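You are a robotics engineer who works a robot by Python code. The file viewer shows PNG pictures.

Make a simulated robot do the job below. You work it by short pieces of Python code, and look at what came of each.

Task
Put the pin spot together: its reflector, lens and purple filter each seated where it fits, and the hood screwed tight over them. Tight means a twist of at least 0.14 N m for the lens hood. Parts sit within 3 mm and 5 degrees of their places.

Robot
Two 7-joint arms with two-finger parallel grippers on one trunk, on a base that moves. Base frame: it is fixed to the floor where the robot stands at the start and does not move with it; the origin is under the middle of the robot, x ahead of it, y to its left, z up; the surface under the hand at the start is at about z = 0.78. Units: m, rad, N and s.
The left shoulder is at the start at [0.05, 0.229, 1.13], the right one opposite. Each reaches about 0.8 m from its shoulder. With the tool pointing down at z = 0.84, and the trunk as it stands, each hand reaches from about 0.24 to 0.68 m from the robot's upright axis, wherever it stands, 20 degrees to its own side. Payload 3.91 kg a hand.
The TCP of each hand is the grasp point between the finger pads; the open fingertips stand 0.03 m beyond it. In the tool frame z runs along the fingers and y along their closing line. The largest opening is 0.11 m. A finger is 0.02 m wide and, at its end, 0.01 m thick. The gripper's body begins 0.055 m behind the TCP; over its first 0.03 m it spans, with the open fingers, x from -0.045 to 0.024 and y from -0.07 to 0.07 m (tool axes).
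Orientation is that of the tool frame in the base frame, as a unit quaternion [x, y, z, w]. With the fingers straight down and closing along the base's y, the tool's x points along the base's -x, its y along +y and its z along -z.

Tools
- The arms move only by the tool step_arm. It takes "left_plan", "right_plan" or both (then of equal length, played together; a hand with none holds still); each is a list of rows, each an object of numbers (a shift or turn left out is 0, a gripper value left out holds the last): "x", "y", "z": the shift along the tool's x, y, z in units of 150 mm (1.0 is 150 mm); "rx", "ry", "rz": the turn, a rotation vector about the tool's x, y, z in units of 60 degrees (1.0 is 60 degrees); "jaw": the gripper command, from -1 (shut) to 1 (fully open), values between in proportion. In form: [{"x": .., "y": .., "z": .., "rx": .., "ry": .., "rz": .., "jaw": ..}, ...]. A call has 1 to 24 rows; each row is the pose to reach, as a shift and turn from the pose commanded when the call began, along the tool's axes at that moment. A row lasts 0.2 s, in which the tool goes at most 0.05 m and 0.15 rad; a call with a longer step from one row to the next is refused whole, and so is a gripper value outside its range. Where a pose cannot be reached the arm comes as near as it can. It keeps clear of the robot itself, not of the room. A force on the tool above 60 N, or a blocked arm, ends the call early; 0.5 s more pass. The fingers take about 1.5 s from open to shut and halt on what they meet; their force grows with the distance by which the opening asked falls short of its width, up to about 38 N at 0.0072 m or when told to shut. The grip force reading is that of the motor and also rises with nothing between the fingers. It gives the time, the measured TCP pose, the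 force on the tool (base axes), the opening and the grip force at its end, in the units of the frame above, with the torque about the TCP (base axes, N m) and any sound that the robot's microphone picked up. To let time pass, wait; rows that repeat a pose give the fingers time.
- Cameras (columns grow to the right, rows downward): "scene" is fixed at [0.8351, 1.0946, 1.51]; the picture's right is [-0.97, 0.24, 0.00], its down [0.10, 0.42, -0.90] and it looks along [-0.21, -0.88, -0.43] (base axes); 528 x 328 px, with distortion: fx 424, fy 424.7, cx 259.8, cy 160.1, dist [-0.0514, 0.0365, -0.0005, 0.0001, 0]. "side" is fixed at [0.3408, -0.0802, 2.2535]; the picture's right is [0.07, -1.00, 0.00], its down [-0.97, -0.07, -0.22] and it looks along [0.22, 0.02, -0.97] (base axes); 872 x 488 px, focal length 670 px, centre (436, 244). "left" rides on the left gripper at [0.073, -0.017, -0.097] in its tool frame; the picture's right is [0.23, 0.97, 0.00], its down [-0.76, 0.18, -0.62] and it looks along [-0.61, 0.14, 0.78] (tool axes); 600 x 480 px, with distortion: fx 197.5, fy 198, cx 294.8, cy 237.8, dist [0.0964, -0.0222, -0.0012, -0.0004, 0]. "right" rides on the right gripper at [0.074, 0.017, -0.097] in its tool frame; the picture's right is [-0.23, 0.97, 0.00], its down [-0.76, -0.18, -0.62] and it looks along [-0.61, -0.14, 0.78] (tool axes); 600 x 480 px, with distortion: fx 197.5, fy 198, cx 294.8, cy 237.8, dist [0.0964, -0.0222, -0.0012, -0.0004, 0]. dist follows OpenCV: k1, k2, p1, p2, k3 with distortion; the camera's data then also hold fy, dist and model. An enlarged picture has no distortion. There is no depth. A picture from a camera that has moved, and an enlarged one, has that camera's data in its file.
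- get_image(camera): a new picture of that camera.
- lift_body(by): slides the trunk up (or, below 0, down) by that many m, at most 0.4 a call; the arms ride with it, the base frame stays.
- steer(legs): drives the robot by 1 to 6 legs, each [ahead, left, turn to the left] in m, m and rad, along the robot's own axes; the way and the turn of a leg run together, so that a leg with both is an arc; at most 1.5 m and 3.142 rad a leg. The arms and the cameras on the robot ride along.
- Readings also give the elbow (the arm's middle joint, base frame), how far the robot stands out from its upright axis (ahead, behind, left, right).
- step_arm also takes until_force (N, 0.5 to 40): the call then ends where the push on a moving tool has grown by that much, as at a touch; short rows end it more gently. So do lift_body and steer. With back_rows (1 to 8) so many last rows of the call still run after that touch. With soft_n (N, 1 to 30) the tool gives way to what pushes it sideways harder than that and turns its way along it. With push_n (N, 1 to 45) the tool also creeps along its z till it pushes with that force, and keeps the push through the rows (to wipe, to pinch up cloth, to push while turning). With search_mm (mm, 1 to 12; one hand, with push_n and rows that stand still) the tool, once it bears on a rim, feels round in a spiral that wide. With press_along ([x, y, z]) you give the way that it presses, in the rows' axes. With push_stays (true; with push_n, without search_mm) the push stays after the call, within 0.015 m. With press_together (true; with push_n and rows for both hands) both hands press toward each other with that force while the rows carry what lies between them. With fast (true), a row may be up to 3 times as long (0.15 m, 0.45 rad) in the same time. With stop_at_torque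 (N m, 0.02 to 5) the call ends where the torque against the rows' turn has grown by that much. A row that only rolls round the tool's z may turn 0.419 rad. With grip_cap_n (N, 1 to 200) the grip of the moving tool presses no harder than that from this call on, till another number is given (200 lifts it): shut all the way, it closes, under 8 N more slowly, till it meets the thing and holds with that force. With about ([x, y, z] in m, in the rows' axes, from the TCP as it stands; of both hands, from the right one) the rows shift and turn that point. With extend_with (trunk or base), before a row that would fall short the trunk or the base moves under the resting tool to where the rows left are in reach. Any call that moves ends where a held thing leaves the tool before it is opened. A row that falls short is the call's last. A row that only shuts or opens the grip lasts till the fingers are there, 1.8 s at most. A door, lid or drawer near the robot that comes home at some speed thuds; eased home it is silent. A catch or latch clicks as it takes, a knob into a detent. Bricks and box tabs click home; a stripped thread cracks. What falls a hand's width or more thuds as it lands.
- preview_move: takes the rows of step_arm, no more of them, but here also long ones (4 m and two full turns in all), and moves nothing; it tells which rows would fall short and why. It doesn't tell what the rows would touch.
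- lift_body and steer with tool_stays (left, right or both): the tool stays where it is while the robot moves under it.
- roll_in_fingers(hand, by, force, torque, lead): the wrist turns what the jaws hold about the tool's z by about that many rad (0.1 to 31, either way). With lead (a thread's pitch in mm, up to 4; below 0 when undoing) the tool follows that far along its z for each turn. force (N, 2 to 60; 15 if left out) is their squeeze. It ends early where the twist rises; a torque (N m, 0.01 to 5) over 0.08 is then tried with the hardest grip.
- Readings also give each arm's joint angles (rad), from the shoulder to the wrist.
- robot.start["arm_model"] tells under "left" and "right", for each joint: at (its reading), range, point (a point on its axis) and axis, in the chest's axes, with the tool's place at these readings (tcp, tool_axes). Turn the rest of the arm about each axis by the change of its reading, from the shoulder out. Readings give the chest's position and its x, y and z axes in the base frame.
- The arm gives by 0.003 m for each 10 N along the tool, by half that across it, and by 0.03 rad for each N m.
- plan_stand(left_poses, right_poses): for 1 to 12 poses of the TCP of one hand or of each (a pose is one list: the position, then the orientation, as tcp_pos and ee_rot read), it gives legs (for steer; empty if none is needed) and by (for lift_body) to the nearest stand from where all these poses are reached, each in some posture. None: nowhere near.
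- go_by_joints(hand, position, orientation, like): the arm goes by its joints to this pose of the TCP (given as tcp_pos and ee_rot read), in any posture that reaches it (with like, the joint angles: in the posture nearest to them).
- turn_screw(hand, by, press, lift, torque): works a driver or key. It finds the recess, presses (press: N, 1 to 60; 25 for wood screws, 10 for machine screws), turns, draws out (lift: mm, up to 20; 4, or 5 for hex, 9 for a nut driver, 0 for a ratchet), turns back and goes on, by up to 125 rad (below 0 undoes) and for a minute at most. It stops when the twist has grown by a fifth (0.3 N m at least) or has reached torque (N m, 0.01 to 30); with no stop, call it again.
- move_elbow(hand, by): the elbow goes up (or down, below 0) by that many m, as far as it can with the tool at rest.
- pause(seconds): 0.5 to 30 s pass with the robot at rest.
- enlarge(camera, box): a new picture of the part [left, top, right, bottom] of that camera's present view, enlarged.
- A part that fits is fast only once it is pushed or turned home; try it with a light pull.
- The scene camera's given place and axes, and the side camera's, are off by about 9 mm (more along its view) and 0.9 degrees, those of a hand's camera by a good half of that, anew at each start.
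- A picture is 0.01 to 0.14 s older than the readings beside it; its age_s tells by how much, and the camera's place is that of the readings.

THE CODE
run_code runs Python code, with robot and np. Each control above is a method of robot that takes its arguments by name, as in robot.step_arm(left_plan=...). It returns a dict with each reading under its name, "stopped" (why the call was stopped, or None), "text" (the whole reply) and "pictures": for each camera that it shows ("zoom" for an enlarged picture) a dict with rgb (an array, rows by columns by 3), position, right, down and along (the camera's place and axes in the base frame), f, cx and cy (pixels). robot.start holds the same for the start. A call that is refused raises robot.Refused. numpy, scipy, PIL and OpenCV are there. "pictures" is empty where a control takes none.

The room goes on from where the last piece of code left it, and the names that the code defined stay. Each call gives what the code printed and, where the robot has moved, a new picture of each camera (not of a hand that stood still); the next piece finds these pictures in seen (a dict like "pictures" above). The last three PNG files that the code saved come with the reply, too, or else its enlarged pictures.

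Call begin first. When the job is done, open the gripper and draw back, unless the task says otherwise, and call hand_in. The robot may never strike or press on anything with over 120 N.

Request:
begin()

```text
The code runs in /workdir/runs/start0.
time: 0.0
left_tcp_pos: [0.447, 0.0758, 1.1632]
left_ee_rot: [0.001, 1.0, 0.0, 0.0]
left_wrist_force: [-0.1, 0.1, -0.6]
left_wrist_torque: [0.0, 0.03, -0.01]
left_grip_width: 0.1097
left_grip_force: 0.0
left_joint angles: [1.895, 0.374, -1.304, 1.468, -1.286, 1.972, -1.948]
left_elbow: [0.3284, 0.3241, 1.228]
right_tcp_pos: [0.3594, -0.2104, 1.0616]
right_ee_rot: [0.0, 1.0, 0.0, 0.001]
right_wrist_force: [0.2, 0.3, 0.1]
right_wrist_torque: [-0.02, 0.0, 0.0]
right_grip_width: 0.11
right_grip_force: 0.0
right_joint angles: [1.471, 0.894, -1.014, 2.121, -1.361, 2.011, -1.885]
right_elbow: [0.2559, -0.4581, 1.1173]
trunk travel left (down, up): [-0.35, 0.153]
robot x, y, heading: [0.001, 0.0012, 0.002]
stands out: [0.492, 0.295, 0.392, 0.529]
chest position: [0.0002, 0.0002, 1.1292]
chest axes: [[1.0, 0.0, 0.0], [0.0, 1.0, 0.0], [0.0, 0.0, 1.0]]
at 0 s; pictures: scene, right, left, side
```

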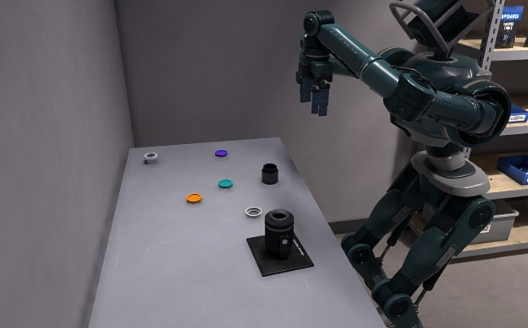

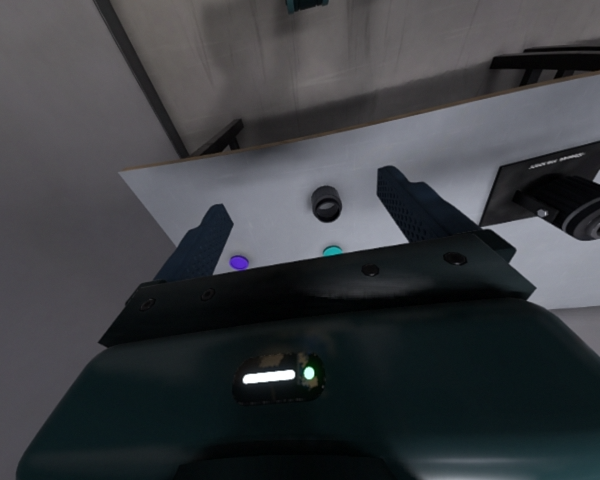

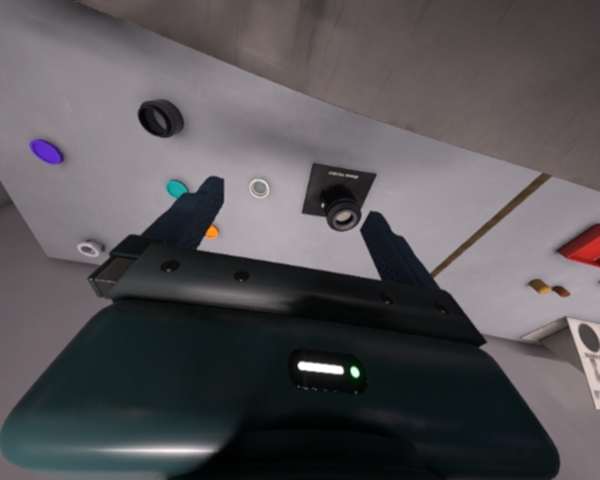

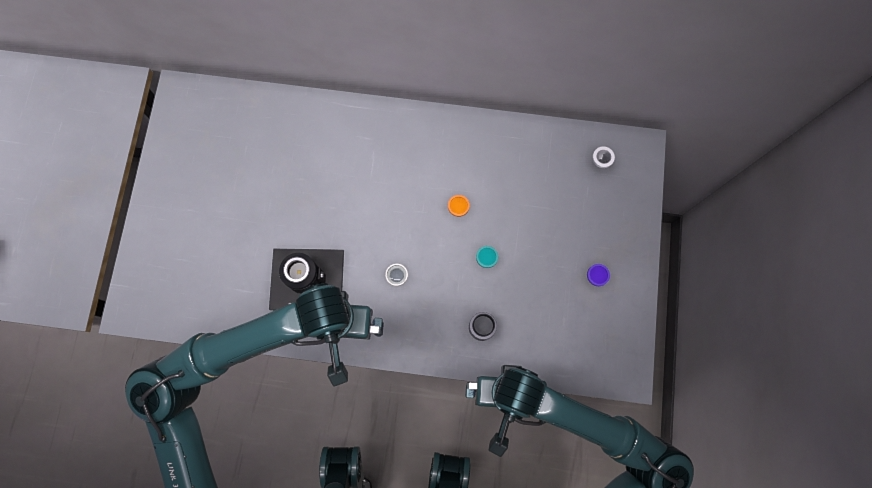

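```python
from PIL import Image
import cv2
print(robot.start.keys())
for k,p in robot.start['pictures'].items():
    print(k,{a:b for a,b in p.items() if a!='rgb'})
def zoom(cam,box,name=None):
    r=robot.enlarge(camera=cam,box=box)
    p=r['pictures']['zoom']
    if name: Image.fromarray(p['rgb']).save(name)
    return p
z1=zoom('scene',[235,190,325,280])
z2=zoom('scene',[130,140,290,220])
z3=zoom('side',[260,230,420,320])
print({a:b for a,b in z1.items() if a!='rgb'},z1['rgb'].shape)
```

```text
dict_keys(['stopped', 'text', 'time', 'left_tcp_pos', 'left_ee_rot', 'left_wrist_force', 'left_wrist_torque', 'left_grip_width', 'left_grip_force', 'left_joint angles', 'left_elbow', 'right_tcp_pos', 'right_ee_rot', 'right_wrist_force', 'right_wrist_torque', 'right_grip_width', 'right_grip_force', 'right_joint angles', 'right_elbow', 'trunk travel left (down, up)', 'robot x, y, heading', 'stands out', 'chest position', 'chest axes', 'pictures', 'arm_model'])
scene {'position': array([0.8351, 1.0946, 1.51  ]), 'right': array([-0.9717,  0.2361,  0.    ]), 'down': array([ 0.1025,  0.4218, -0.9009]), 'along': array([-0.2127, -0.8754, -0.4341]), 'f': 424.0, 'cx': 259.8, 'cy': 160.1, 'fy': 424.7, 'dist': array([-0.0514,  0.0365, -0.0005,  0.0001,  0.    ]), 'model': 'radial', 'age_s': 0.098}
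right {'position': array([ 0.2856, -0.1933,  1.1595]), 'right': array([2.261e-01, 9.741e-01, 7.000e-04]), 'down': array([ 0.7622, -0.1774,  0.6225]), 'along': array([ 0.6065, -0.1402, -0.7826]), 'f': 197.5, 'cx': 294.8, 'cy': 237.8, 'fy': 198.0, 'dist': array([ 0.0964, -0.0222, -0.0012, -0.0004,  0.    ]), 'model': 'radial', 'age_s': 0.038}
left {'position': array([0.3754, 0.0598, 1.2588]), 'right': array([-2.267e-01,  9.739e-01,  7.000e-04]), 'down': array([0.7616, 0.1768, 0.6235]), 'along': array([ 0.6072,  0.1419, -0.7818]), 'f': 197.5, 'cx': 294.8, 'cy': 237.8, 'fy': 198.0, 'dist': array([ 0.0964, -0.0222, -0.0012, -0.0004,  0.    ]), 'model': 'radial', 'age_s': 0.02}
side {'position': array([ 0.3408, -0.0802,  2.2535]), 'right': array([ 0.0699, -0.9976,  0.    ]), 'down': array([-0.9722, -0.0681, -0.2238]), 'along': array([ 0.2233,  0.0156, -0.9746]), 'f': 670.4, 'cx': 436.0, 'cy': 244.0, 'age_s': 0.106}
{'position': array([0.8351, 1.0946, 1.51  ]), 'right': array([-0.9717,  0.2361,  0.    ]), 'down': array([ 0.1025,  0.4218, -0.9009]), 'along': array([-0.2127, -0.8754, -0.4341]), 'f': 1538.8, 'cx': 190.3, 'cy': -108.4, 'age_s': 0.098} (328, 528, 3)
at 0 s; pictures: 002_zoom.png, 003_zoom.png, 004_zoom.png
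```

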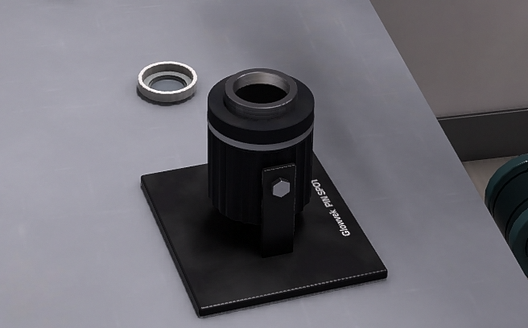

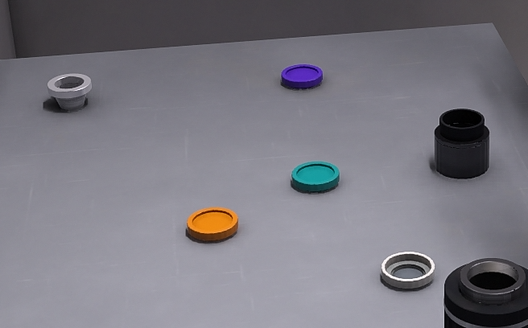

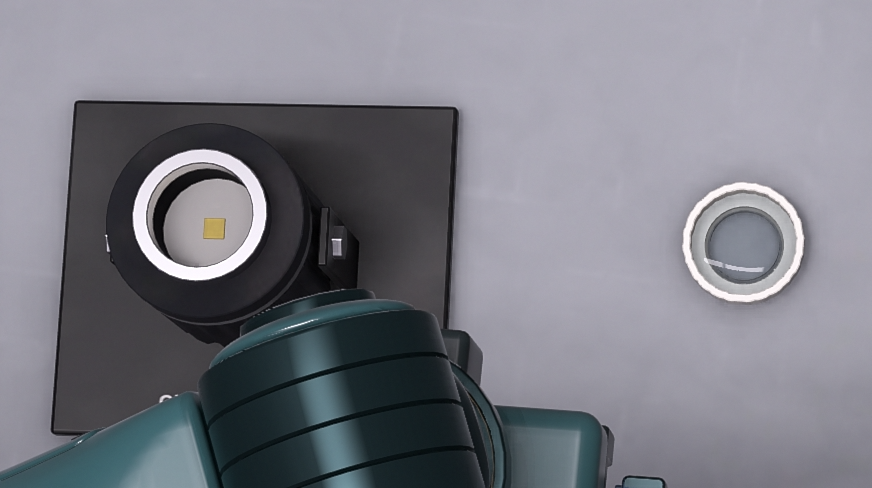

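```python
def multi(items,name,h=400):
    ims=[]
    out=[]
    for cam,box in items:
        p=zoom(cam,box); out.append(p)
        im=p['rgb']; s=h/im.shape[0]
        ims.append(cv2.resize(im,None,fx=s,fy=s,interpolation=cv2.INTER_CUBIC))
    Image.fromarray(np.hstack(ims)).save(name)
    return out
def box(cam,u,v,w):
    W,H={'scene':(528,328),'side':(872,488),'left':(600,480),'right':(600,480)}[cam]
    h=w*H/W
    return [u-w/2,v-h/2,u+w/2,v+h/2]
a=multi([('scene',box('scene',151,158,44)),('scene',box('scene',270,174,60)),('scene',box('scene',254,212,44))],'a.png',328)
b=multi([('side',box('side',603,157,72)),('side',box('side',483,326,72))],'b.png',400)
c=multi([('scene',box('scene',221,153,44)),('scene',box('scene',279,222,66)),('scene',box('scene',194,198,44))],'c.png',328)
for p in a: print(p['rgb'].shape,p['f'])
```

```text
(328, 528, 3) 5042.6
(328, 528, 3) 3726.7
(328, 528, 3) 5072.2
at 0 s; pictures: a.png, b.png, c.png
```

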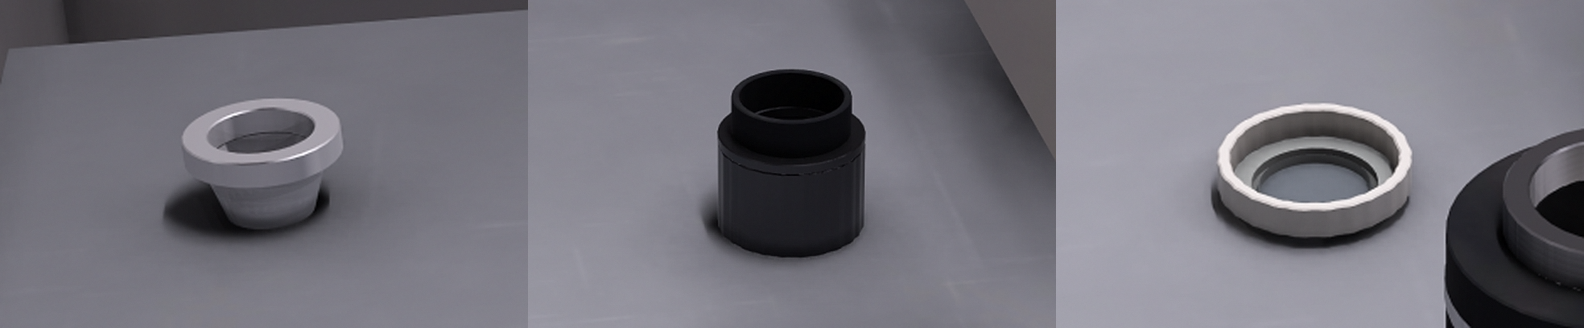

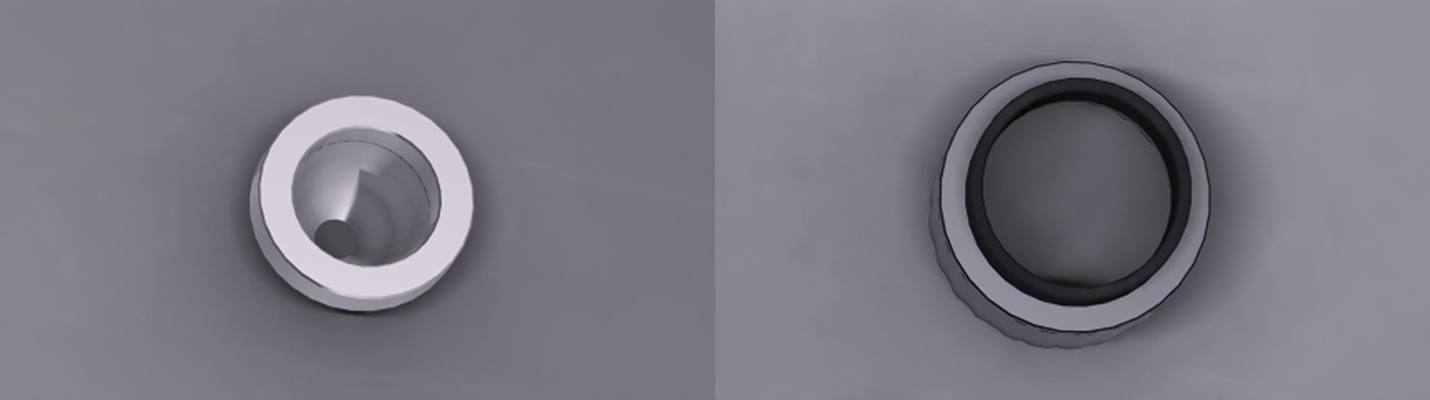

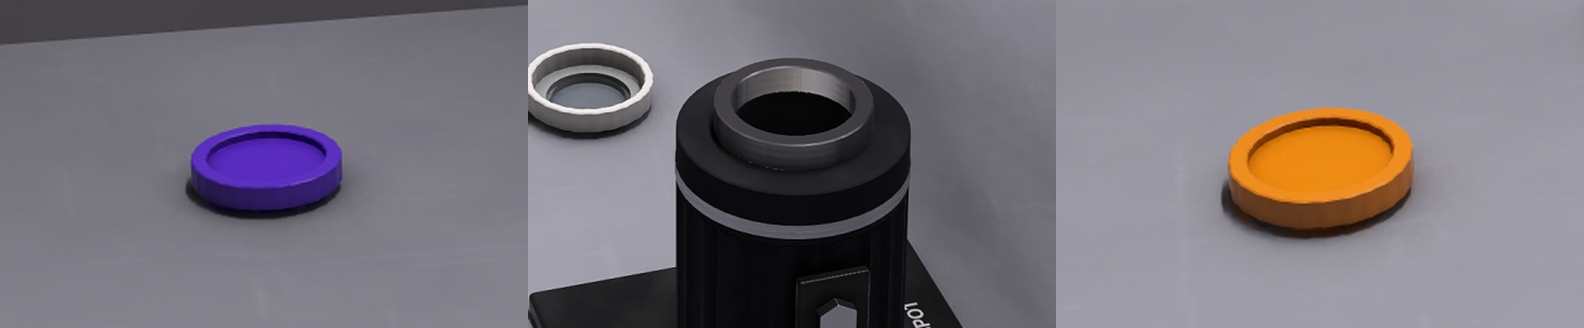

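```python
from scipy.spatial.transform import Rotation as Rot
from scipy.optimize import least_squares
np.set_printoptions(precision=4,suppress=True,linewidth=160)
def camR(p): return np.array([p['right'],p['down'],p['along']]).T
def Kof(p): return np.array([[p['f'],0,p['cx']],[0,p.get('fy',p['f']),p['cy']],[0,0,1.]])
def ray(p,u,v):
    d=p.get('dist',None)
    xy=cv2.undistortPoints(np.array([[[u,v]]],float),Kof(p),None if d is None else np.array(d,float))[0,0]
    r=camR(p)@np.array([xy[0],xy[1],1.]); return r/np.linalg.norm(r)
def onz(p,u,v,z):
    r=ray(p,u,v); o=np.array(p['position']); return o+r*(z-o[2])/r[2]
def proj(p,X):
    X=np.atleast_2d(X); c=(X-np.array(p['position']))@camR(p)
    d=p.get('dist',None)
    uv,_=cv2.projectPoints(c.reshape(-1,1,3),np.zeros(3),np.zeros(3),Kof(p),None if d is None else np.array(d,float))
    return uv[:,0]
def tri(obs):
    A=np.zeros((3,3));b=np.zeros(3)
    for p,u,v in obs:
        r=ray(p,u,v);M=np.eye(3)-np.outer(r,r);A+=M;b+=M@np.array(p['position'])
    X=np.linalg.solve(A,b)
    return X,[np.linalg.norm(np.cross(X-np.array(p['position']),ray(p,u,v))) for p,u,v in obs]
P=robot.start['pictures']
for n,s,c_,l in [('refl',(603.7,157),(151,155.5),(88,246)),('lens',(396.5,274.5),(253.6,211.3),(259,188)),('purple',(598,274.5),(221.3,152.5),(46,152)),('teal',(487,257),(225.5,183.5),(177,189)),('hood',(483.5,326),(270,166.5),(157,118)),('neck',(296.7,269.4),(279.3,214),(343,216))]:
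    print(n,tri([(P['side'],*s),(P['scene'],*c_)]),tri([(P['side'],*s),(P['scene'],*c_),(P['left'],*l)]))
print(robot.start['arm_model'])
for uv in [(101,334),(652,404),(666,130),(161,70)]: print(onz(P['side'],*uv,0.78))
```

```text
refl (array([ 0.894 , -0.4197,  0.8271]), [np.float64(0.0003650503434481079), np.float64(0.0003650503434479894)]) (array([ 0.8932, -0.422 ,  0.8164]), [np.float64(0.004996638593673163), np.float64(0.008734163909192558), np.float64(0.011638585070418428)])
lens (array([0.596 , 0.0248, 0.8091]), [np.float64(0.001407806350751053), np.float64(0.0014078063507511089)]) (array([0.5958, 0.0238, 0.8086]), [np.float64(0.0017124357699630692), np.float64(0.0014298476654690136), np.float64(0.0010392831671946483)])
purple (array([ 0.6259, -0.414 ,  0.8133]), [np.float64(0.001480219814319134), np.float64(0.0014802198143193542)]) (array([ 0.6267, -0.4109,  0.8086]), [np.float64(0.004735003122419866), np.float64(0.005474424519057491), np.float64(0.008682181836349508)])
teal (array([ 0.6496, -0.1709,  0.8077]), [np.float64(0.0010200435454492075), np.float64(0.0010200435454495054)]) (array([ 0.6491, -0.169 ,  0.806 ]), [np.float64(0.002865169657250812), np.float64(0.002143217524690466), np.float64(0.004198930448529239)])
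hood (array([ 0.4927, -0.1685,  0.8553]), [np.float64(0.0007014067054705152), np.float64(0.0007014067054704314)]) (array([ 0.4927, -0.1634,  0.853 ]), [np.float64(0.005538384659553687), np.float64(0.004217731539624739), np.float64(0.008561548398387443)])
neck (array([0.5729, 0.2195, 0.9185]), [np.float64(0.0014865031604025618), np.float64(0.0014865031604025492)]) (array([0.5711, 0.2136, 0.9121]), [np.float64(0.007808131678432043), np.float64(0.002388620306300233), np.float64(0.007266753834624119)])
{'left': {'at': [1.8956, 0.37298, -1.30324, 1.46747, -1.28648, 1.97292, -1.94726], 'range': [[-1.15192, 2.96706], [-0.40143, 2.56563], [-2.56563, 2.56563], [0.03491, 2.51327], [-2.86234, 2.86234], [-2.00713, 2.00713], [-3.00197, 3.00197]], 'point': [[0.05, 0.1646, 0.0], [0.05, 0.229, 0.0], [0.1321, 0.2629, 0.0276], [0.3286, 0.324, 0.0994], [0.3781, 0.2509, 0.1421], [0.4471, 0.0764, 0.222], [0.4471, 0.0764, 0.167]], 'axis': [[0.0, -1.0, 0.0], [-0.3191, 0.0, 0.9477], [-0.8826, -0.3644, -0.2972], [0.3991, -0.2462, -0.8832], [-0.3383, 0.8558, -0.3914], [0.9299, 0.3677, 0.0001], [-0.0001, 0.0, 1.0]], 'slides': [False, False, False, False, False, False, False], 'tcp': [0.4471, 0.0764, 0.032], 'tool_axes': [[-1.0, 0.0, -0.0001], [0.0, 1.0, 0.0], [0.0001, 0.0, -1.0]]}, 'right': {'at': [1.47079, 0.89378, -1.01334, 2.12075, -1.36223, 2.00992, -1.88565], 'range': [[-1.15192, 2.96706], [-0.40143, 2.56563], [-2.56563, 2.56563], [0.03491, 2.51327], [-2.86234, 2.86234], [-2.00713, 2.00713], [-3.00197, 3.00197]], 'point': [[0.05, -0.1646, 0.0], [0.05, -0.229, 0.0], [0.108, -0.3015, -0.0058], [0.2574, -0.46, -0.0102], [0.3024, -0.3851, 0.0344], [0.3596, -0.2095, 0.1211], [0.3596, -0.2095, 0.0661]], 'axis': [[0.0, -1.0, 0.0], [-0.0998, 0.0, -0.995], [0.6233, -0.7795, -0.0625], [-0.3255, -0.3314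, 0.8856], [0.2803, 0.8607, 0.4251], [-0.9509, 0.3096, 0.0002], [-0.0002, -0.0001, -1.0]], 'slides': [False, False, False, False, False, False, False], 'tcp': [0.3596, -0.2096, -0.0689], 'tool_axes': [[-1.0, -0.0001, 0.0002], [-0.0001, 1.0, -0.0001], [-0.0002, -0.0001, -1.0]]}}
[0.4257 0.6604 0.78  ]
[ 0.3606 -0.5418  0.78  ]
[ 0.99   -0.5759  0.78  ]
[1.0594 0.6312 0.78  ]
at 0 s; pictures: none, as the robot has not moved
```

```python
S={k:v for k,v in robot.start.items()}
def upd(r):
    for k,v in r.items():
        if k!='pictures': S[k]=v
    return r
def pose(h): return np.array(S[h+'_tcp_pos'],float),Rot.from_quat(S[h+'_ee_rot'])
DOWN=Rot.from_quat([0,1,0,0])
def Rz(deg): return Rot.from_euler('z',deg,degrees=True)
CMD={h:pose(h) for h in('left','right')}
def row(p0,R0,p,R,jaw=None):
    d=R0.inv().apply(np.array(p)-p0)/0.15; rv=(R0.inv()*R).as_rotvec()/np.radians(60)
    o=dict(x=float(d[0]),y=float(d[1]),z=float(d[2]),rx=float(rv[0]),ry=float(rv[1]),rz=float(rv[2]))
    if jaw is not None: o['jaw']=float(jaw)
    return o
def rows_to(h,p,R=None,jaw=None,step=0.03,rstep=0.12,base=None):
    p0,R0=base or pose(h)
    R=R0 if R is None else R
    p=np.array(p,float); rv=(R0.inv()*R).as_rotvec()
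    n=int(max(1,np.ceil(np.linalg.norm(p-p0)/step),np.ceil(np.linalg.norm(rv)/rstep)))
    return [row(p0,R0,p0+(p-p0)*i/n,R0*Rot.from_rotvec(rv*i/n),jaw) for i in range(1,n+1)]
def show(h,r=None):
    p,R=pose(h)
    print(h,'t=%.1f'%S['time'],'p',p,'rv_from_down(deg)',np.degrees((R*DOWN.inv()).as_rotvec()).round(2),'F',S[h+'_wrist_force'],'T',S[h+'_wrist_torque'],'w',S[h+'_grip_width'],'gf',S[h+'_grip_force'],'stopped',None if r is None else r['stopped'])
def goto(h,p,R=None,jaw=None,step=0.03,rstep=0.12,quiet=False,**kw):
    R=pose(h)[1] if R is None else R
    while True:
        rows=rows_to(h,p,R,jaw,step,rstep)
        r=upd(robot.step_arm(**{h+'_plan':rows[:24]},**kw))
        if len(rows)<=24 or r['stopped']: break
    if not quiet: show(h,r)
    return r
r=goto('left',[0.56,0.025,0.98],DOWN)
print(r['text'])
```

```text
left t=2.1 p [0.5588 0.0267 0.9775] rv_from_down(deg) [ 0.    0.11 -0.11] F [0.0, 1.0, 0.6] T [0.02, 0.0, 0.01] w 0.1097 gf 0.0 stopped None
time: 2.1
left_tcp_pos: [0.5588, 0.0267, 0.9775]
left_ee_rot: [0.001, 1.0, 0.0, -0.001]
left_wrist_force: [0.0, 1.0, 0.6]
left_wrist_torque: [0.02, 0.0, 0.01]
left_grip_width: 0.1097
left_grip_force: 0.0
left_joint angles: [1.691, 0.129, -1.662, 1.035, -1.428, 1.569, -2.243]
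left_elbow: [0.3586, 0.247, 1.163]
right_tcp_pos: [0.3594, -0.2103, 1.0617]
right_ee_rot: [0.0, 1.0, 0.0, 0.001]
right_wrist_force: [-0.1, -0.2, 1.2]
right_wrist_torque: [-0.01, -0.03, -0.02]
right_grip_width: 0.11
right_grip_force: 0.1
right_joint angles: [1.47, 0.894, -1.014, 2.121, -1.363, 2.009, -1.885]
right_elbow: [0.2559, -0.4581, 1.1173]
left joints allow a turn about the tool's z of: [0.698, -5.236]
trunk travel left (down, up): [-0.35, 0.153]
robot x, y, heading: [0.001, 0.0012, 0.002]
stands out: [0.608, 0.295, 0.315, 0.529]
chest position: [0.0002, 0.0002, 1.1295]
chest axes: [[1.0, 0.0, 0.0], [0.0, 1.0, 0.0], [0.0, 0.0, 1.0]]
at 2 s; pictures: scene, left, side
```

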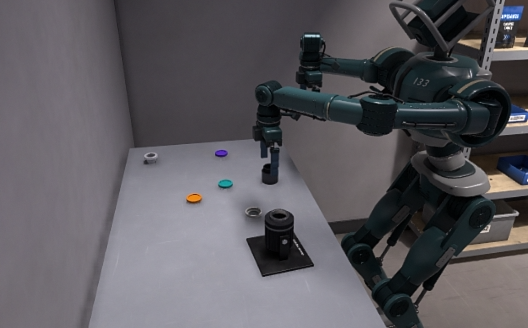

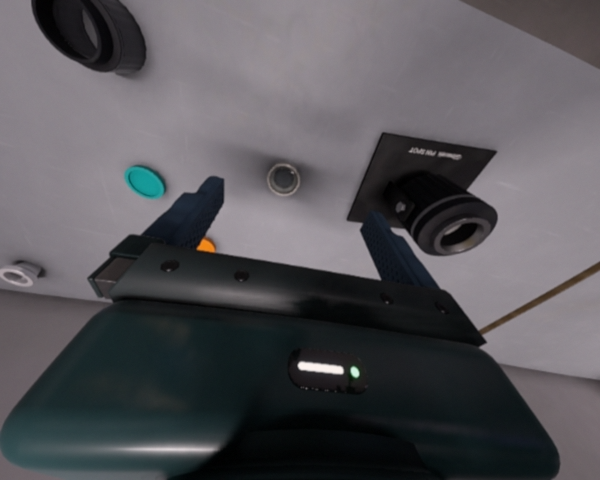

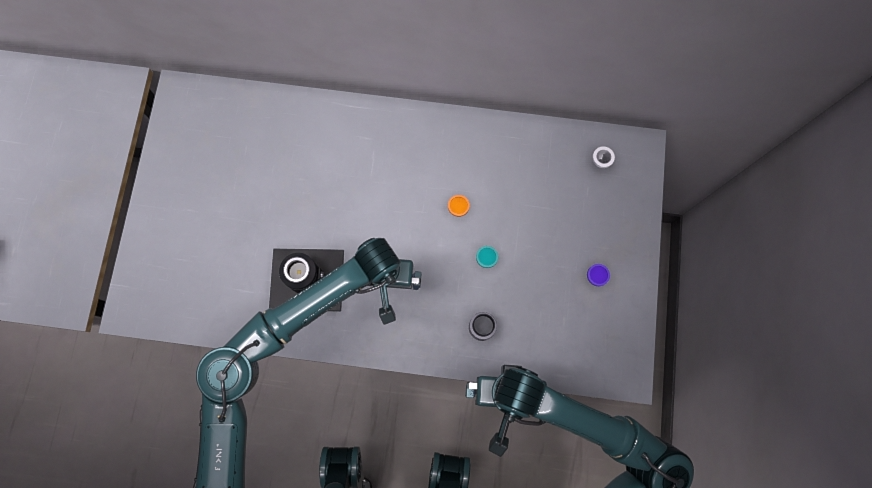

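```python
VIEWS=[]
def look(h,X,w=100,tag=None,p=None):
    # enlarged picture round the world point X
    if p is None: p=nomcam(h)
    u,v=proj(p,X)[0]
    W,H={'scene':(528,328),'side':(872,488),'left':(600,480),'right':(600,480)}[h]
    hh=w*H/W
    u=np.clip(u,w/2,W-w/2); v=np.clip(v,hh/2,H-hh/2)
    z=zoom(h,[float(u-w/2),float(v-hh/2),float(u+w/2),float(v+hh/2)])
    z['cam']=h; z['tag']=tag
    if h in('left','right'): z['tcp']=pose(h)
    VIEWS.append(z); z['id']=len(VIEWS)-1
    return z
def nomcam(h):
    r=upd(robot.get_image(camera=h)); return r['pictures'][h]
def sheet(zs,name,h=480,gamma=None,cols=3):
    ims=[]
    for z in zs:
        im=z['rgb'] if isinstance(z,dict) else z
        if gamma: im=(255*(im/255.)**gamma).astype(np.uint8)
        s=h/im.shape[0]; ims.append(cv2.resize(im,None,fx=s,fy=s,interpolation=cv2.INTER_CUBIC))
    rows=[np.hstack(ims[i:i+cols]) for i in range(0,len(ims),cols)]
    W=max(r.shape[1] for r in rows)
    Image.fromarray(np.vstack([np.pad(r,((0,0),(0,W-r.shape[1]),(0,0))) for r in rows])).save(name)
p=nomcam('left')
p0,R0=pose('left')
print(R0.inv().apply(p['position']-p0), R0.inv().as_matrix()@camR(p))
LENS=np.array([0.596,0.025,0.80]);NECK=np.array([0.573,0.215,0.912]);TEAL=np.array([0.649,-0.17,0.80]);HOOD=np.array([0.4927,-0.165,0.84])
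zs=[look('left',LENS,80,'lens',p),look('left',NECK,110,'neck',p),look('left',TEAL,80,'teal',p),look('left',HOOD,150,'hood',p)]
sheet(zs,'a.png',cols=2,gamma=0.7)
for z in zs: print({a:b for a,b in z.items() if a not in('rgb','tcp')})
print(onz(p,283.5,179.5,0.80),onz(p,283.5,179.5,0.79))
```

```text
[ 0.0722 -0.017  -0.0972] [[ 0.2296 -0.7607 -0.6072]
 [ 0.9733  0.1803  0.1422]
 [ 0.0013 -0.6236  0.7817]]
{'position': array([0.4868, 0.0098, 1.0748]), 'right': array([-0.2277,  0.9738, -0.0008]), 'down': array([0.7623, 0.1788, 0.6221]), 'along': array([ 0.6059,  0.141 , -0.7829]), 'f': 1491.0, 'cx': 351.2, 'cy': 682.5, 'age_s': 0.029, 'cam': 'left', 'tag': 'lens', 'id': 0}
{'position': array([0.4868, 0.0098, 1.0748]), 'right': array([-0.2277,  0.9738, -0.0008]), 'down': array([0.7623, 0.1788, 0.6221]), 'along': array([ 0.6059,  0.141 , -0.7829]), 'f': 1116.2, 'cx': -657.9, 'cy': 233.4, 'age_s': 0.029, 'cam': 'left', 'tag': 'neck', 'id': 1}
{'position': array([0.4868, 0.0098, 1.0748]), 'right': array([-0.2277,  0.9738, -0.0008]), 'down': array([0.7623, 0.1788, 0.6221]), 'along': array([ 0.6059,  0.141 , -0.7829]), 'f': 1529.4, 'cx': 1418.5, 'cy': 662.4, 'age_s': 0.029, 'cam': 'left', 'tag': 'teal', 'id': 2}
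{'position': array([0.4868, 0.0098, 1.0748]), 'right': array([-0.2277,  0.9738, -0.0008]), 'down': array([0.7623, 0.1788, 0.6221]), 'along': array([ 0.6059,  0.141 , -0.7829]), 'f': 850.3, 'cx': 1164.5, 'cy': 933.9, 'age_s': 0.029, 'cam': 'left', 'tag': 'hood', 'id': 3}
[0.5998 0.0194 0.8   ] [0.6039 0.0197 0.79  ]
at 2 s; pictures: a.png
```

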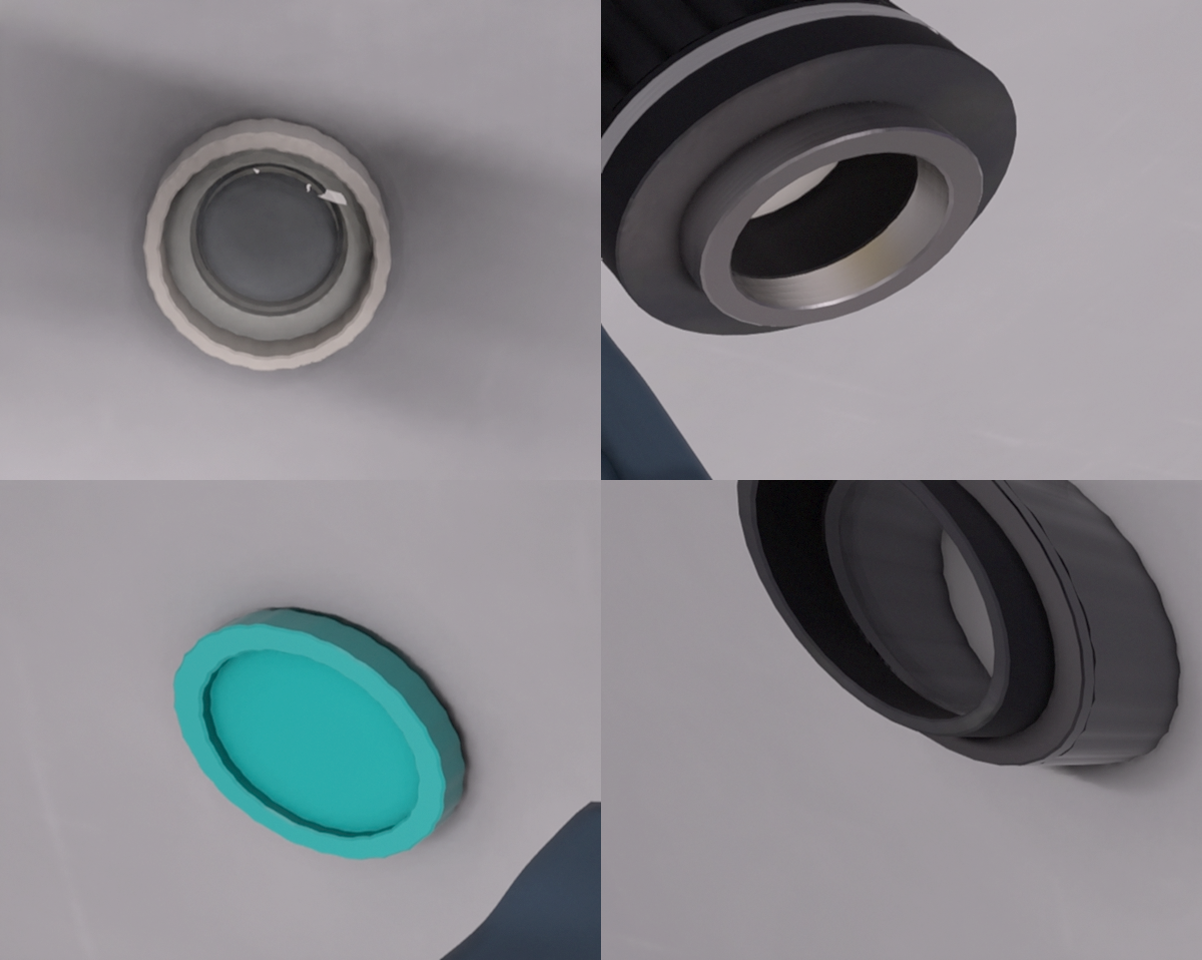

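```python
ORANGE=onz(P['side'],458.5,205.5,0.805); PURPLE=np.array([0.626,-0.412,0.80]); REFL=np.array([0.894,-0.42,0.815])
print(ORANGE)
def vis(h,p,X):
    c=(np.array(X)-p['position'])@camR(p)
    if c[2]<0.05 or abs(c[0]/c[2])>1.25 or abs(c[1]/c[2])>1.0: return False
    u,v=proj(p,X)[0]
    vmax=(235+(u-150)*0.2) if h=='left' else (235+(450-u)*0.2)
    return 25<u<575 and 25<v<vmax+15
def survey(h,items):
    p=nomcam(h); out=[]
    for tag,X in items:
        if vis(h,p,X):
            d=((np.array(X)-p['position'])@camR(p))[2]
            w=float(np.clip(197.5*0.05/d*2.4,70,240))
            out.append(look(h,X,w,tag,p))
    return out
ITEMS=[('lens',LENS),('neck',NECK),('teal',TEAL),('orange',ORANGE),('purple',PURPLE)]
def Rx(d): return Rot.from_euler('x',d,degrees=True)
def Ry(d): return Rot.from_euler('y',d,degrees=True)
allz=[]
for pp,RR in [([0.60,0.0,0.98],Ry(-20)*DOWN),([0.58,0.0,0.98],Rz(-35)*Ry(-15)*DOWN),([0.56,0.10,1.0],Rz(45)*DOWN),([0.56,0.17,1.0],Rz(90)*DOWN),([0.56,0.20,0.99],DOWN)]:
    r=goto('left',pp,RR)
    allz+=survey('left',ITEMS)
sheet(allz,'a.png',h=240,cols=5,gamma=0.7)
print([(z['id'],z['tag']) for z in allz])
```

```text
[ 0.7647 -0.1012  0.805 ]
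left t=3.1 p [ 0.6018 -0.0007  0.982 ] rv_from_down(deg) [ -0.12 -20.04   0.12] F [0.0, -0.1, 0.4] T [0.03, 0.04, -0.01] w 0.1097 gf 0.0 stopped None
left t=4.7 p [0.581  0.0004 0.9786] rv_from_down(deg) [ -4.44 -14.48 -35.02] F [-0.1, -0.8, 0.9] T [0.01, 0.02, 0.0] w 0.1097 gf 0.0 stopped None
left t=7.5 p [0.5594 0.0997 1.0017] rv_from_down(deg) [ 0.12  0.   45.8 ] F [0.0, 0.9, -1.1] T [0.01, 0.02, 0.03] w 0.1097 gf 0.0 stopped None
left t=9.4 p [0.5619 0.1709 1.0016] rv_from_down(deg) [-0.25  0.13 89.84] F [0.0, 0.9, -0.6] T [0.0, -0.03, 0.02] w 0.1097 gf 0.0 stopped None
left t=12.7 p [0.5585 0.2001 0.987 ] rv_from_down(deg) [-0.11 -0.23 -0.46] F [0.0, -0.1, 0.1] T [0.01, -0.02, 0.01] w 0.1097 gf 0.0 stopped None
[(4, 'lens'), (5, 'teal'), (6, 'orange'), (7, 'lens'), (8, 'teal'), (9, 'orange'), (10, 'purple'), (11, 'lens'), (12, 'neck'), (13, 'orange'), (14, 'neck'), (15, 'lens'), (16, 'neck'), (17, 'orange')]
at 13 s; pictures: scene, left, side, a.png
```

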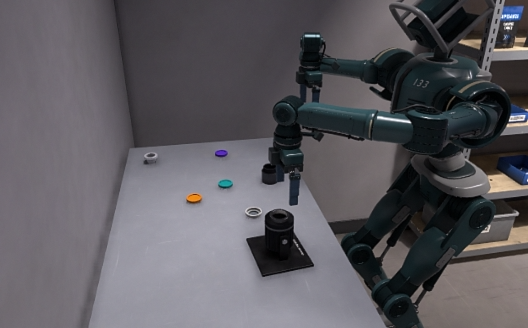

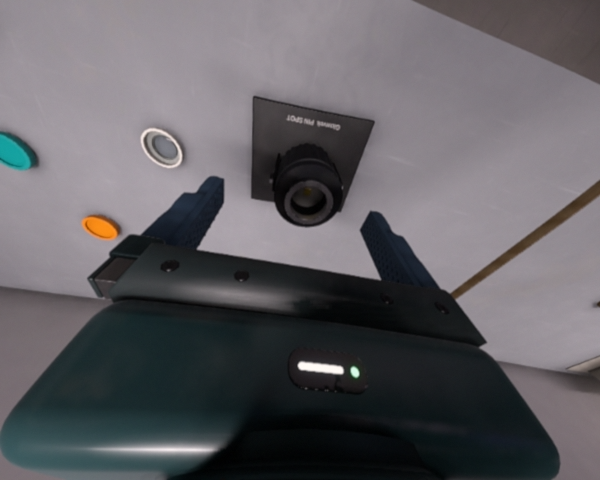

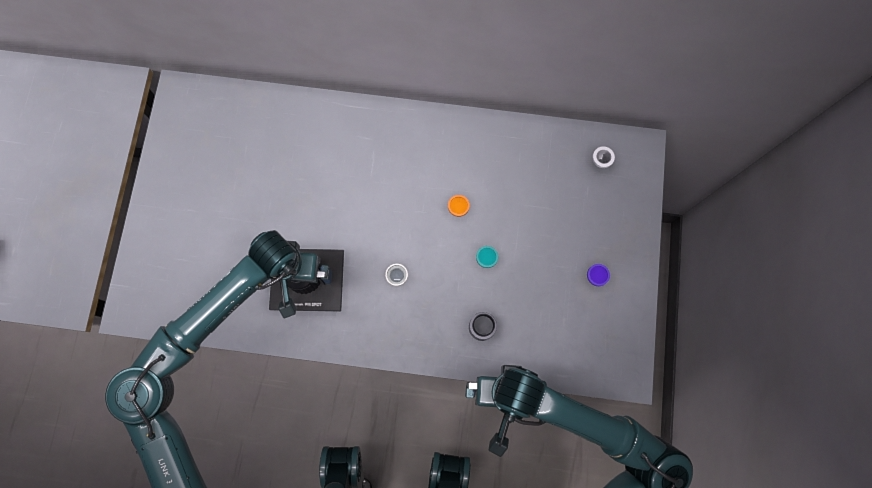

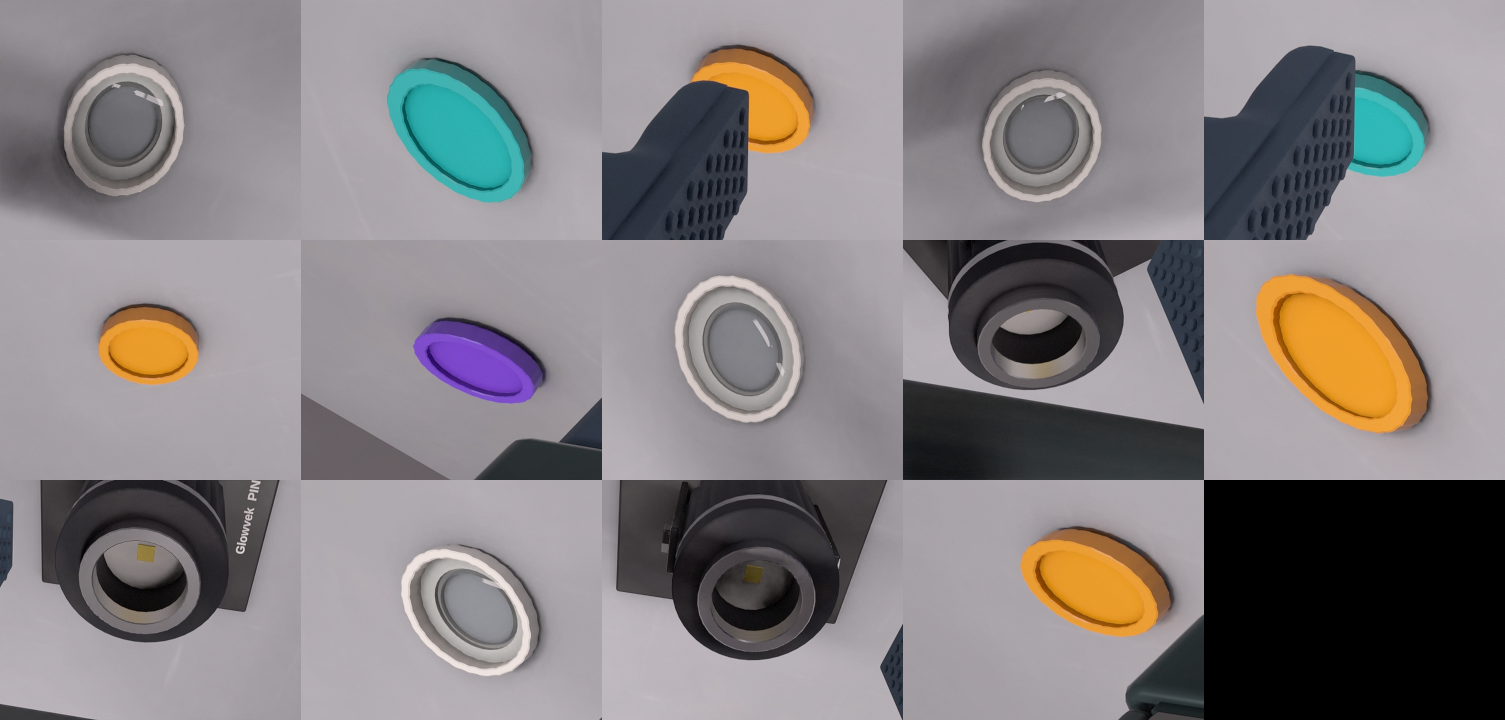

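```python
for z in VIEWS[::3]:
    p0,R0=z['tcp']; print(z['id'],R0.inv().apply(z['position']-p0),np.degrees((R0.inv()*Rot.from_matrix(camR(z))).as_rotvec()).round(2))
from scipy.ndimage import map_coordinates, gaussian_filter
HE={'left':np.zeros(6),'right':np.zeros(6),'scene':np.zeros(6),'side':np.zeros(6)}  # corrections in camera axes
def cpose(z,he=None):
    he=HE[z['cam']] if he is None else he
    R=Rot.from_matrix(camR(z)).as_matrix()
    return np.array(z['position'])+R@he[:3], R@Rot.from_rotvec(he[3:]).as_matrix()
def pj(z,X,he=None):
    o,R=cpose(z,he); c=(np.atleast_2d(X)-o)@R
    return np.c_[z['f']*c[:,0]/c[:,2]+z['cx'],z['f']*c[:,1]/c[:,2]+z['cy']]
def rays(z,uv,he=None):
    o,R=cpose(z,he); uv=np.atleast_2d(uv).astype(float)
    d=np.c_[(uv[:,0]-z['cx'])/z['f'],(uv[:,1]-z['cy'])/z['f'],np.ones(len(uv))]@R.T
    return o,d/np.linalg.norm(d,axis=1)[:,None]
def back(z,uv,zz,he=None):
    o,d=rays(z,uv,he); return o+d*((zz-o[2])/d[:,2])[:,None]
def circ(c,r,n=120,R=None):
    t=np.arange(n)*2*np.pi/n; q=r*np.c_[np.cos(t),np.sin(t),0*t]
    return np.array(c)+(q if R is None else R.apply(q))
def grad(z,s=1.2):
    im=np.log(z['rgb'].astype(float)+25)
    return gaussian_filter(im,(s,s,0),order=(0,1,0)),gaussian_filter(im,(s,s,0),order=(1,0,0))
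def normals(uv):
    t=np.roll(uv,-1,0)-np.roll(uv,1,0); n=np.c_[t[:,1],-t[:,0]]; n/=np.linalg.norm(n,axis=1)[:,None]
    if ((uv-uv.mean(0))*n).sum()<0: n=-n
    return n
def resp(g,uv,n):
    v=0
    for c in range(3):
        v=v+(map_coordinates(g[0][...,c],[uv[...,1],uv[...,0]],order=1)*n[...,0]+map_coordinates(g[1][...,c],[uv[...,1],uv[...,0]],order=1)*n[...,1])**2
    return np.sqrt(v)
def coarse(z,c,rs,rng=60,scales=np.arange(0.92,1.081,0.02),R=None,st=2):
    g=grad(z,1.8); best=(-1,)
    uvs=[pj(z,circ(c,r,48,R)) for r in rs]; n=np.vstack([normals(u) for u in uvs]); uv=np.vstack(uvs); m=pj(z,c)[0]
    sh=np.array(np.meshgrid(np.arange(-rng,rng+1,st),np.arange(-rng,rng+1,st))).reshape(2,-1).T
    for s in scales:
        q=(uv-m)*s+m
        sc=np.sqrt(np.minimum(resp(g,q[None]+sh[:,None],n[None]),0.05)).mean(1); i=sc.argmax()
        if sc[i]>best[0]: best=(sc[i],s,sh[i])
    return best
def edges(z,c,r,s=1,sh=(0,0),w=4,thr=0.012,R=None,n_=120):
    g=grad(z); m=pj(z,c)[0]; uv=(pj(z,circ(c,r,n_,R))-m)*s+m+np.array(sh); n=normals(uv)
    t=np.arange(-w,w+.01,0.25); q=uv[:,None]+n[:,None]*t[None,:,None]
    v=resp(g,q,n[:,None]); i=v.argmax(1); ok=(v.max(1)>thr)&(i>0)&(i<len(t)-1)
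    return q[np.arange(len(uv)),i][ok]
def draw(z,pts=(),curves=(),gamma=0.7):
    im=(255*(z['rgb']/255.)**gamma).astype(np.uint8).copy()
    for cv in curves:
        for q in cv: cv2.circle(im,(int(round(q[0]*8)),int(round(q[1]*8))),6,(0,255,0),-1,cv2.LINE_AA,3)
    for P_ in pts:
        for q in P_: cv2.circle(im,(int(round(q[0]*8)),int(round(q[1]*8))),8,(255,0,0),-1,cv2.LINE_AA,3)
    return im
# first radii
z=VIEWS[0]; print(np.linalg.norm(np.diff(back(z,[[144,250],[390,250]],0.80),axis=0)),np.linalg.norm(np.diff(back(z,[[162,250],[373,250]],0.80),axis=0)))
z=VIEWS[14]; print(np.linalg.norm(np.diff(back(z,[[158,200],[401,200]],0.912),axis=0)),np.linalg.norm(np.diff(back(z,[[186,200],[374,200]],0.912),axis=0)))
z=VIEWS[9]; print(np.linalg.norm(np.diff(back(z,[[198,222],[397,222]],0.80),axis=0)),np.linalg.norm(np.diff(back(z,[[218,222],[376,222]],0.80),axis=0)))
```

```text
0 [ 0.0722 -0.017  -0.0972] [-32.51 -25.83  73.6 ]
3 [ 0.0722 -0.017  -0.0972] [-32.51 -25.83  73.6 ]
6 [ 0.0724 -0.0181 -0.0961] [-32.53 -25.8   73.8 ]
9 [ 0.073  -0.0181 -0.0985] [-32.4  -25.85  73.73]
12 [ 0.0738 -0.0162 -0.0966] [-32.3  -25.8   73.86]
15 [ 0.0729 -0.0172 -0.0964] [-32.39 -25.76  73.78]
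0.04706648462977631 0.040370010316013144
0.04693235794221637 0.03630974646682688
0.0470468813271398 0.03735540595107224
at 13 s; pictures: none, as the robot has not moved
```

```python
OBJ={'lens':dict(c=np.array([0.600,0.020,0.80]),r=[0.0235,0.0202]),
     'neck':dict(c=np.array([0.573,0.213,0.912]),r=[0.0235,0.0182]),
     'teal':dict(c=TEAL.copy(),r=[0.0235,0.0187]),
     'orange':dict(c=ORANGE.copy(),r=[0.0235,0.0187]),
     'purple':dict(c=PURPLE.copy(),r=[0.0235,0.0187])}
def detect(z,rng=70,**kw):
    o=OBJ[z['tag']]
    b=coarse(z,o['c'],o['r'],rng,st=3,**kw)
    z['pts']=[edges(z,o['c'],r,b[1],b[2],w=4) for r in o['r']]
    return b
use=[i for i in range(18) if i not in(3,6,8)]
for i in use: print(i,VIEWS[i]['tag'],detect(VIEWS[i],rng=90))
sheet([draw(VIEWS[i],VIEWS[i]['pts']) for i in use],'a.png',h=300,cols=5)
```

```text
0 lens (np.float64(0.22360679774997902), np.float64(1.0), array([-3,  6]))
1 neck (np.float64(0.21211090478799735), np.float64(1.0), array([-63,  -3]))
2 teal (np.float64(0.22297928696896765), np.float64(0.9800000000000001), array([18, 27]))
4 lens (np.float64(0.21708523234706198), np.float64(0.9800000000000001), array([-21,  24]))
5 teal (np.float64(0.22227086669866392), np.float64(0.9600000000000001), array([18, 45]))
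7 lens (np.float64(0.21913755593313375), np.float64(0.9800000000000001), array([-6, 27]))
9 orange (np.float64(0.2204475123524916), np.float64(1.0), array([ -3, -12]))
10 purple (np.float64(0.21087598157459822), np.float64(0.9800000000000001), array([54, 18]))
11 lens (np.float64(0.22112853066745286), np.float64(1.0), array([6, 6]))
12 neck (np.float64(0.21856949871497963), np.float64(1.02), array([-30, -24]))
13 orange (np.float64(0.22139965908069817), np.float64(0.9800000000000001), array([51, -6]))
14 neck (np.float64(0.2185287943008567), np.float64(1.02), array([-18, -21]))
15 lens (np.float64(0.21527782616649263), np.float64(1.0), array([63, 18]))
16 neck (np.float64(0.20982053693366187), np.float64(0.9800000000000001), array([15, 12]))
17 orange (np.float64(0.2203170373566177), np.float64(0.9800000000000001), array([ 78, -21]))
at 13 s; pictures: a.png
```

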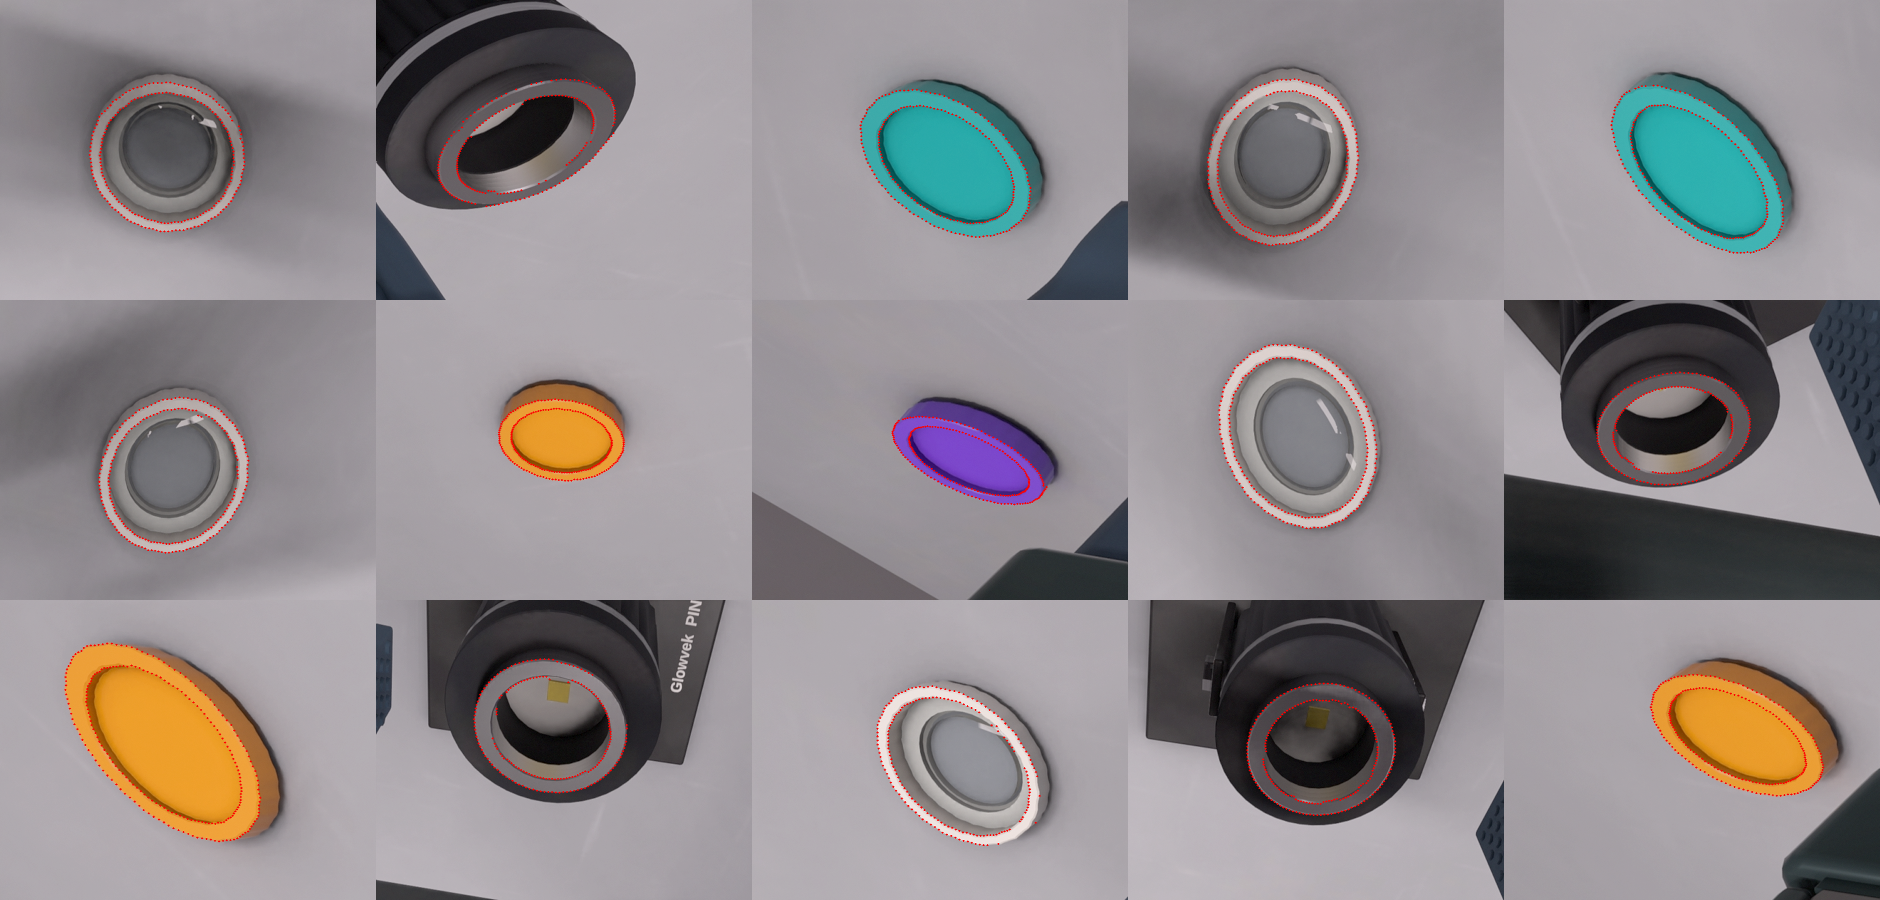

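```python
def cres(z,pts,c,r,he=None):
    # distance of the rays from the circle, in mm across the view
    if len(pts)==0: return np.zeros(0)
    X=back(z,pts,c[2],he); d=X[:,:2]-c[:2]; L=np.linalg.norm(d,axis=1); n=np.c_[d/L[:,None],0*L]
    o,dr=rays(z,pts,he); t=np.cross([0,0,1.],n); m=np.cross(t,dr); m/=np.linalg.norm(m,axis=1)[:,None]
    return (L-r)*np.abs((m*n).sum(1))*1000
def bundle(ids,cams,tags,fixr=(),verbose=True):
    x0=np.concatenate([HE[c] for c in cams]+[np.r_[OBJ[t]['c'],OBJ[t]['r']] for t in tags])
    def unpack(x):
        he=dict(HE); ob={k:dict(v) for k,v in OBJ.items()}; k=0
        for c in cams: he[c]=x[k:k+6]; k+=6
        for t in tags:
            n=len(OBJ[t]['r']); ob[t]['c']=x[k:k+3].copy()
            if t not in fixr: ob[t]['r']=list(x[k+3:k+3+n])
            k+=3+n
        return he,ob
    def f(x,split=False):
        he,ob=unpack(x); out=[]
        for i in ids:
            z=VIEWS[i]; o=ob[z['tag']]
            out.append(np.concatenate([cres(z,p_,o['c'],r,he[z['cam']]) for p_,r in zip(z['pts'],o['r'])]))
        if split: return out
        return np.concatenate(out+[(x-x0)*1.0]+[he[c]*np.r_[[100]*3,[50]*3] for c in cams])
    s=least_squares(f,x0,loss='soft_l1',f_scale=0.4,x_scale=0.001)
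    he,ob=unpack(s.x); HE.update(he); OBJ.update(ob)
    if verbose:
        for c in cams: print(c,HE[c][:3]*1000,np.degrees(HE[c][3:]))
        for t in tags: print(t,OBJ[t]['c'],np.array(OBJ[t]['r'])*2000)
        print([(i,round(float(np.median(np.abs(e))),2)) for i,e in zip(ids,f(s.x,True))])
bundle(use,['left'],list(OBJ))
```

```text
left [-1.6624  3.0962 -8.7155] [ 0.1345 -0.2515 -0.22  ]
lens [0.6063 0.0157 0.7894] [50.3573 43.9548]
neck [0.5812 0.2167 0.9028] [51.6982 40.3603]
teal [ 0.6658 -0.1879  0.785 ] [51.1532 40.8621]
orange [ 0.7781 -0.1137  0.7893] [50.2696 40.07  ]
purple [0.4935 0.0204 1.0508] [2.2234 1.7542]
[(0, 0.4), (1, 0.21), (2, 0.21), (4, 0.27), (5, 0.23), (7, 0.18), (9, 0.12), (10, 0.0), (11, 0.33), (12, 0.65), (13, 0.09), (14, 0.2), (15, 0.17), (16, 0.12), (17, 0.08)]
at 13 s; pictures: none, as the robot has not moved
```

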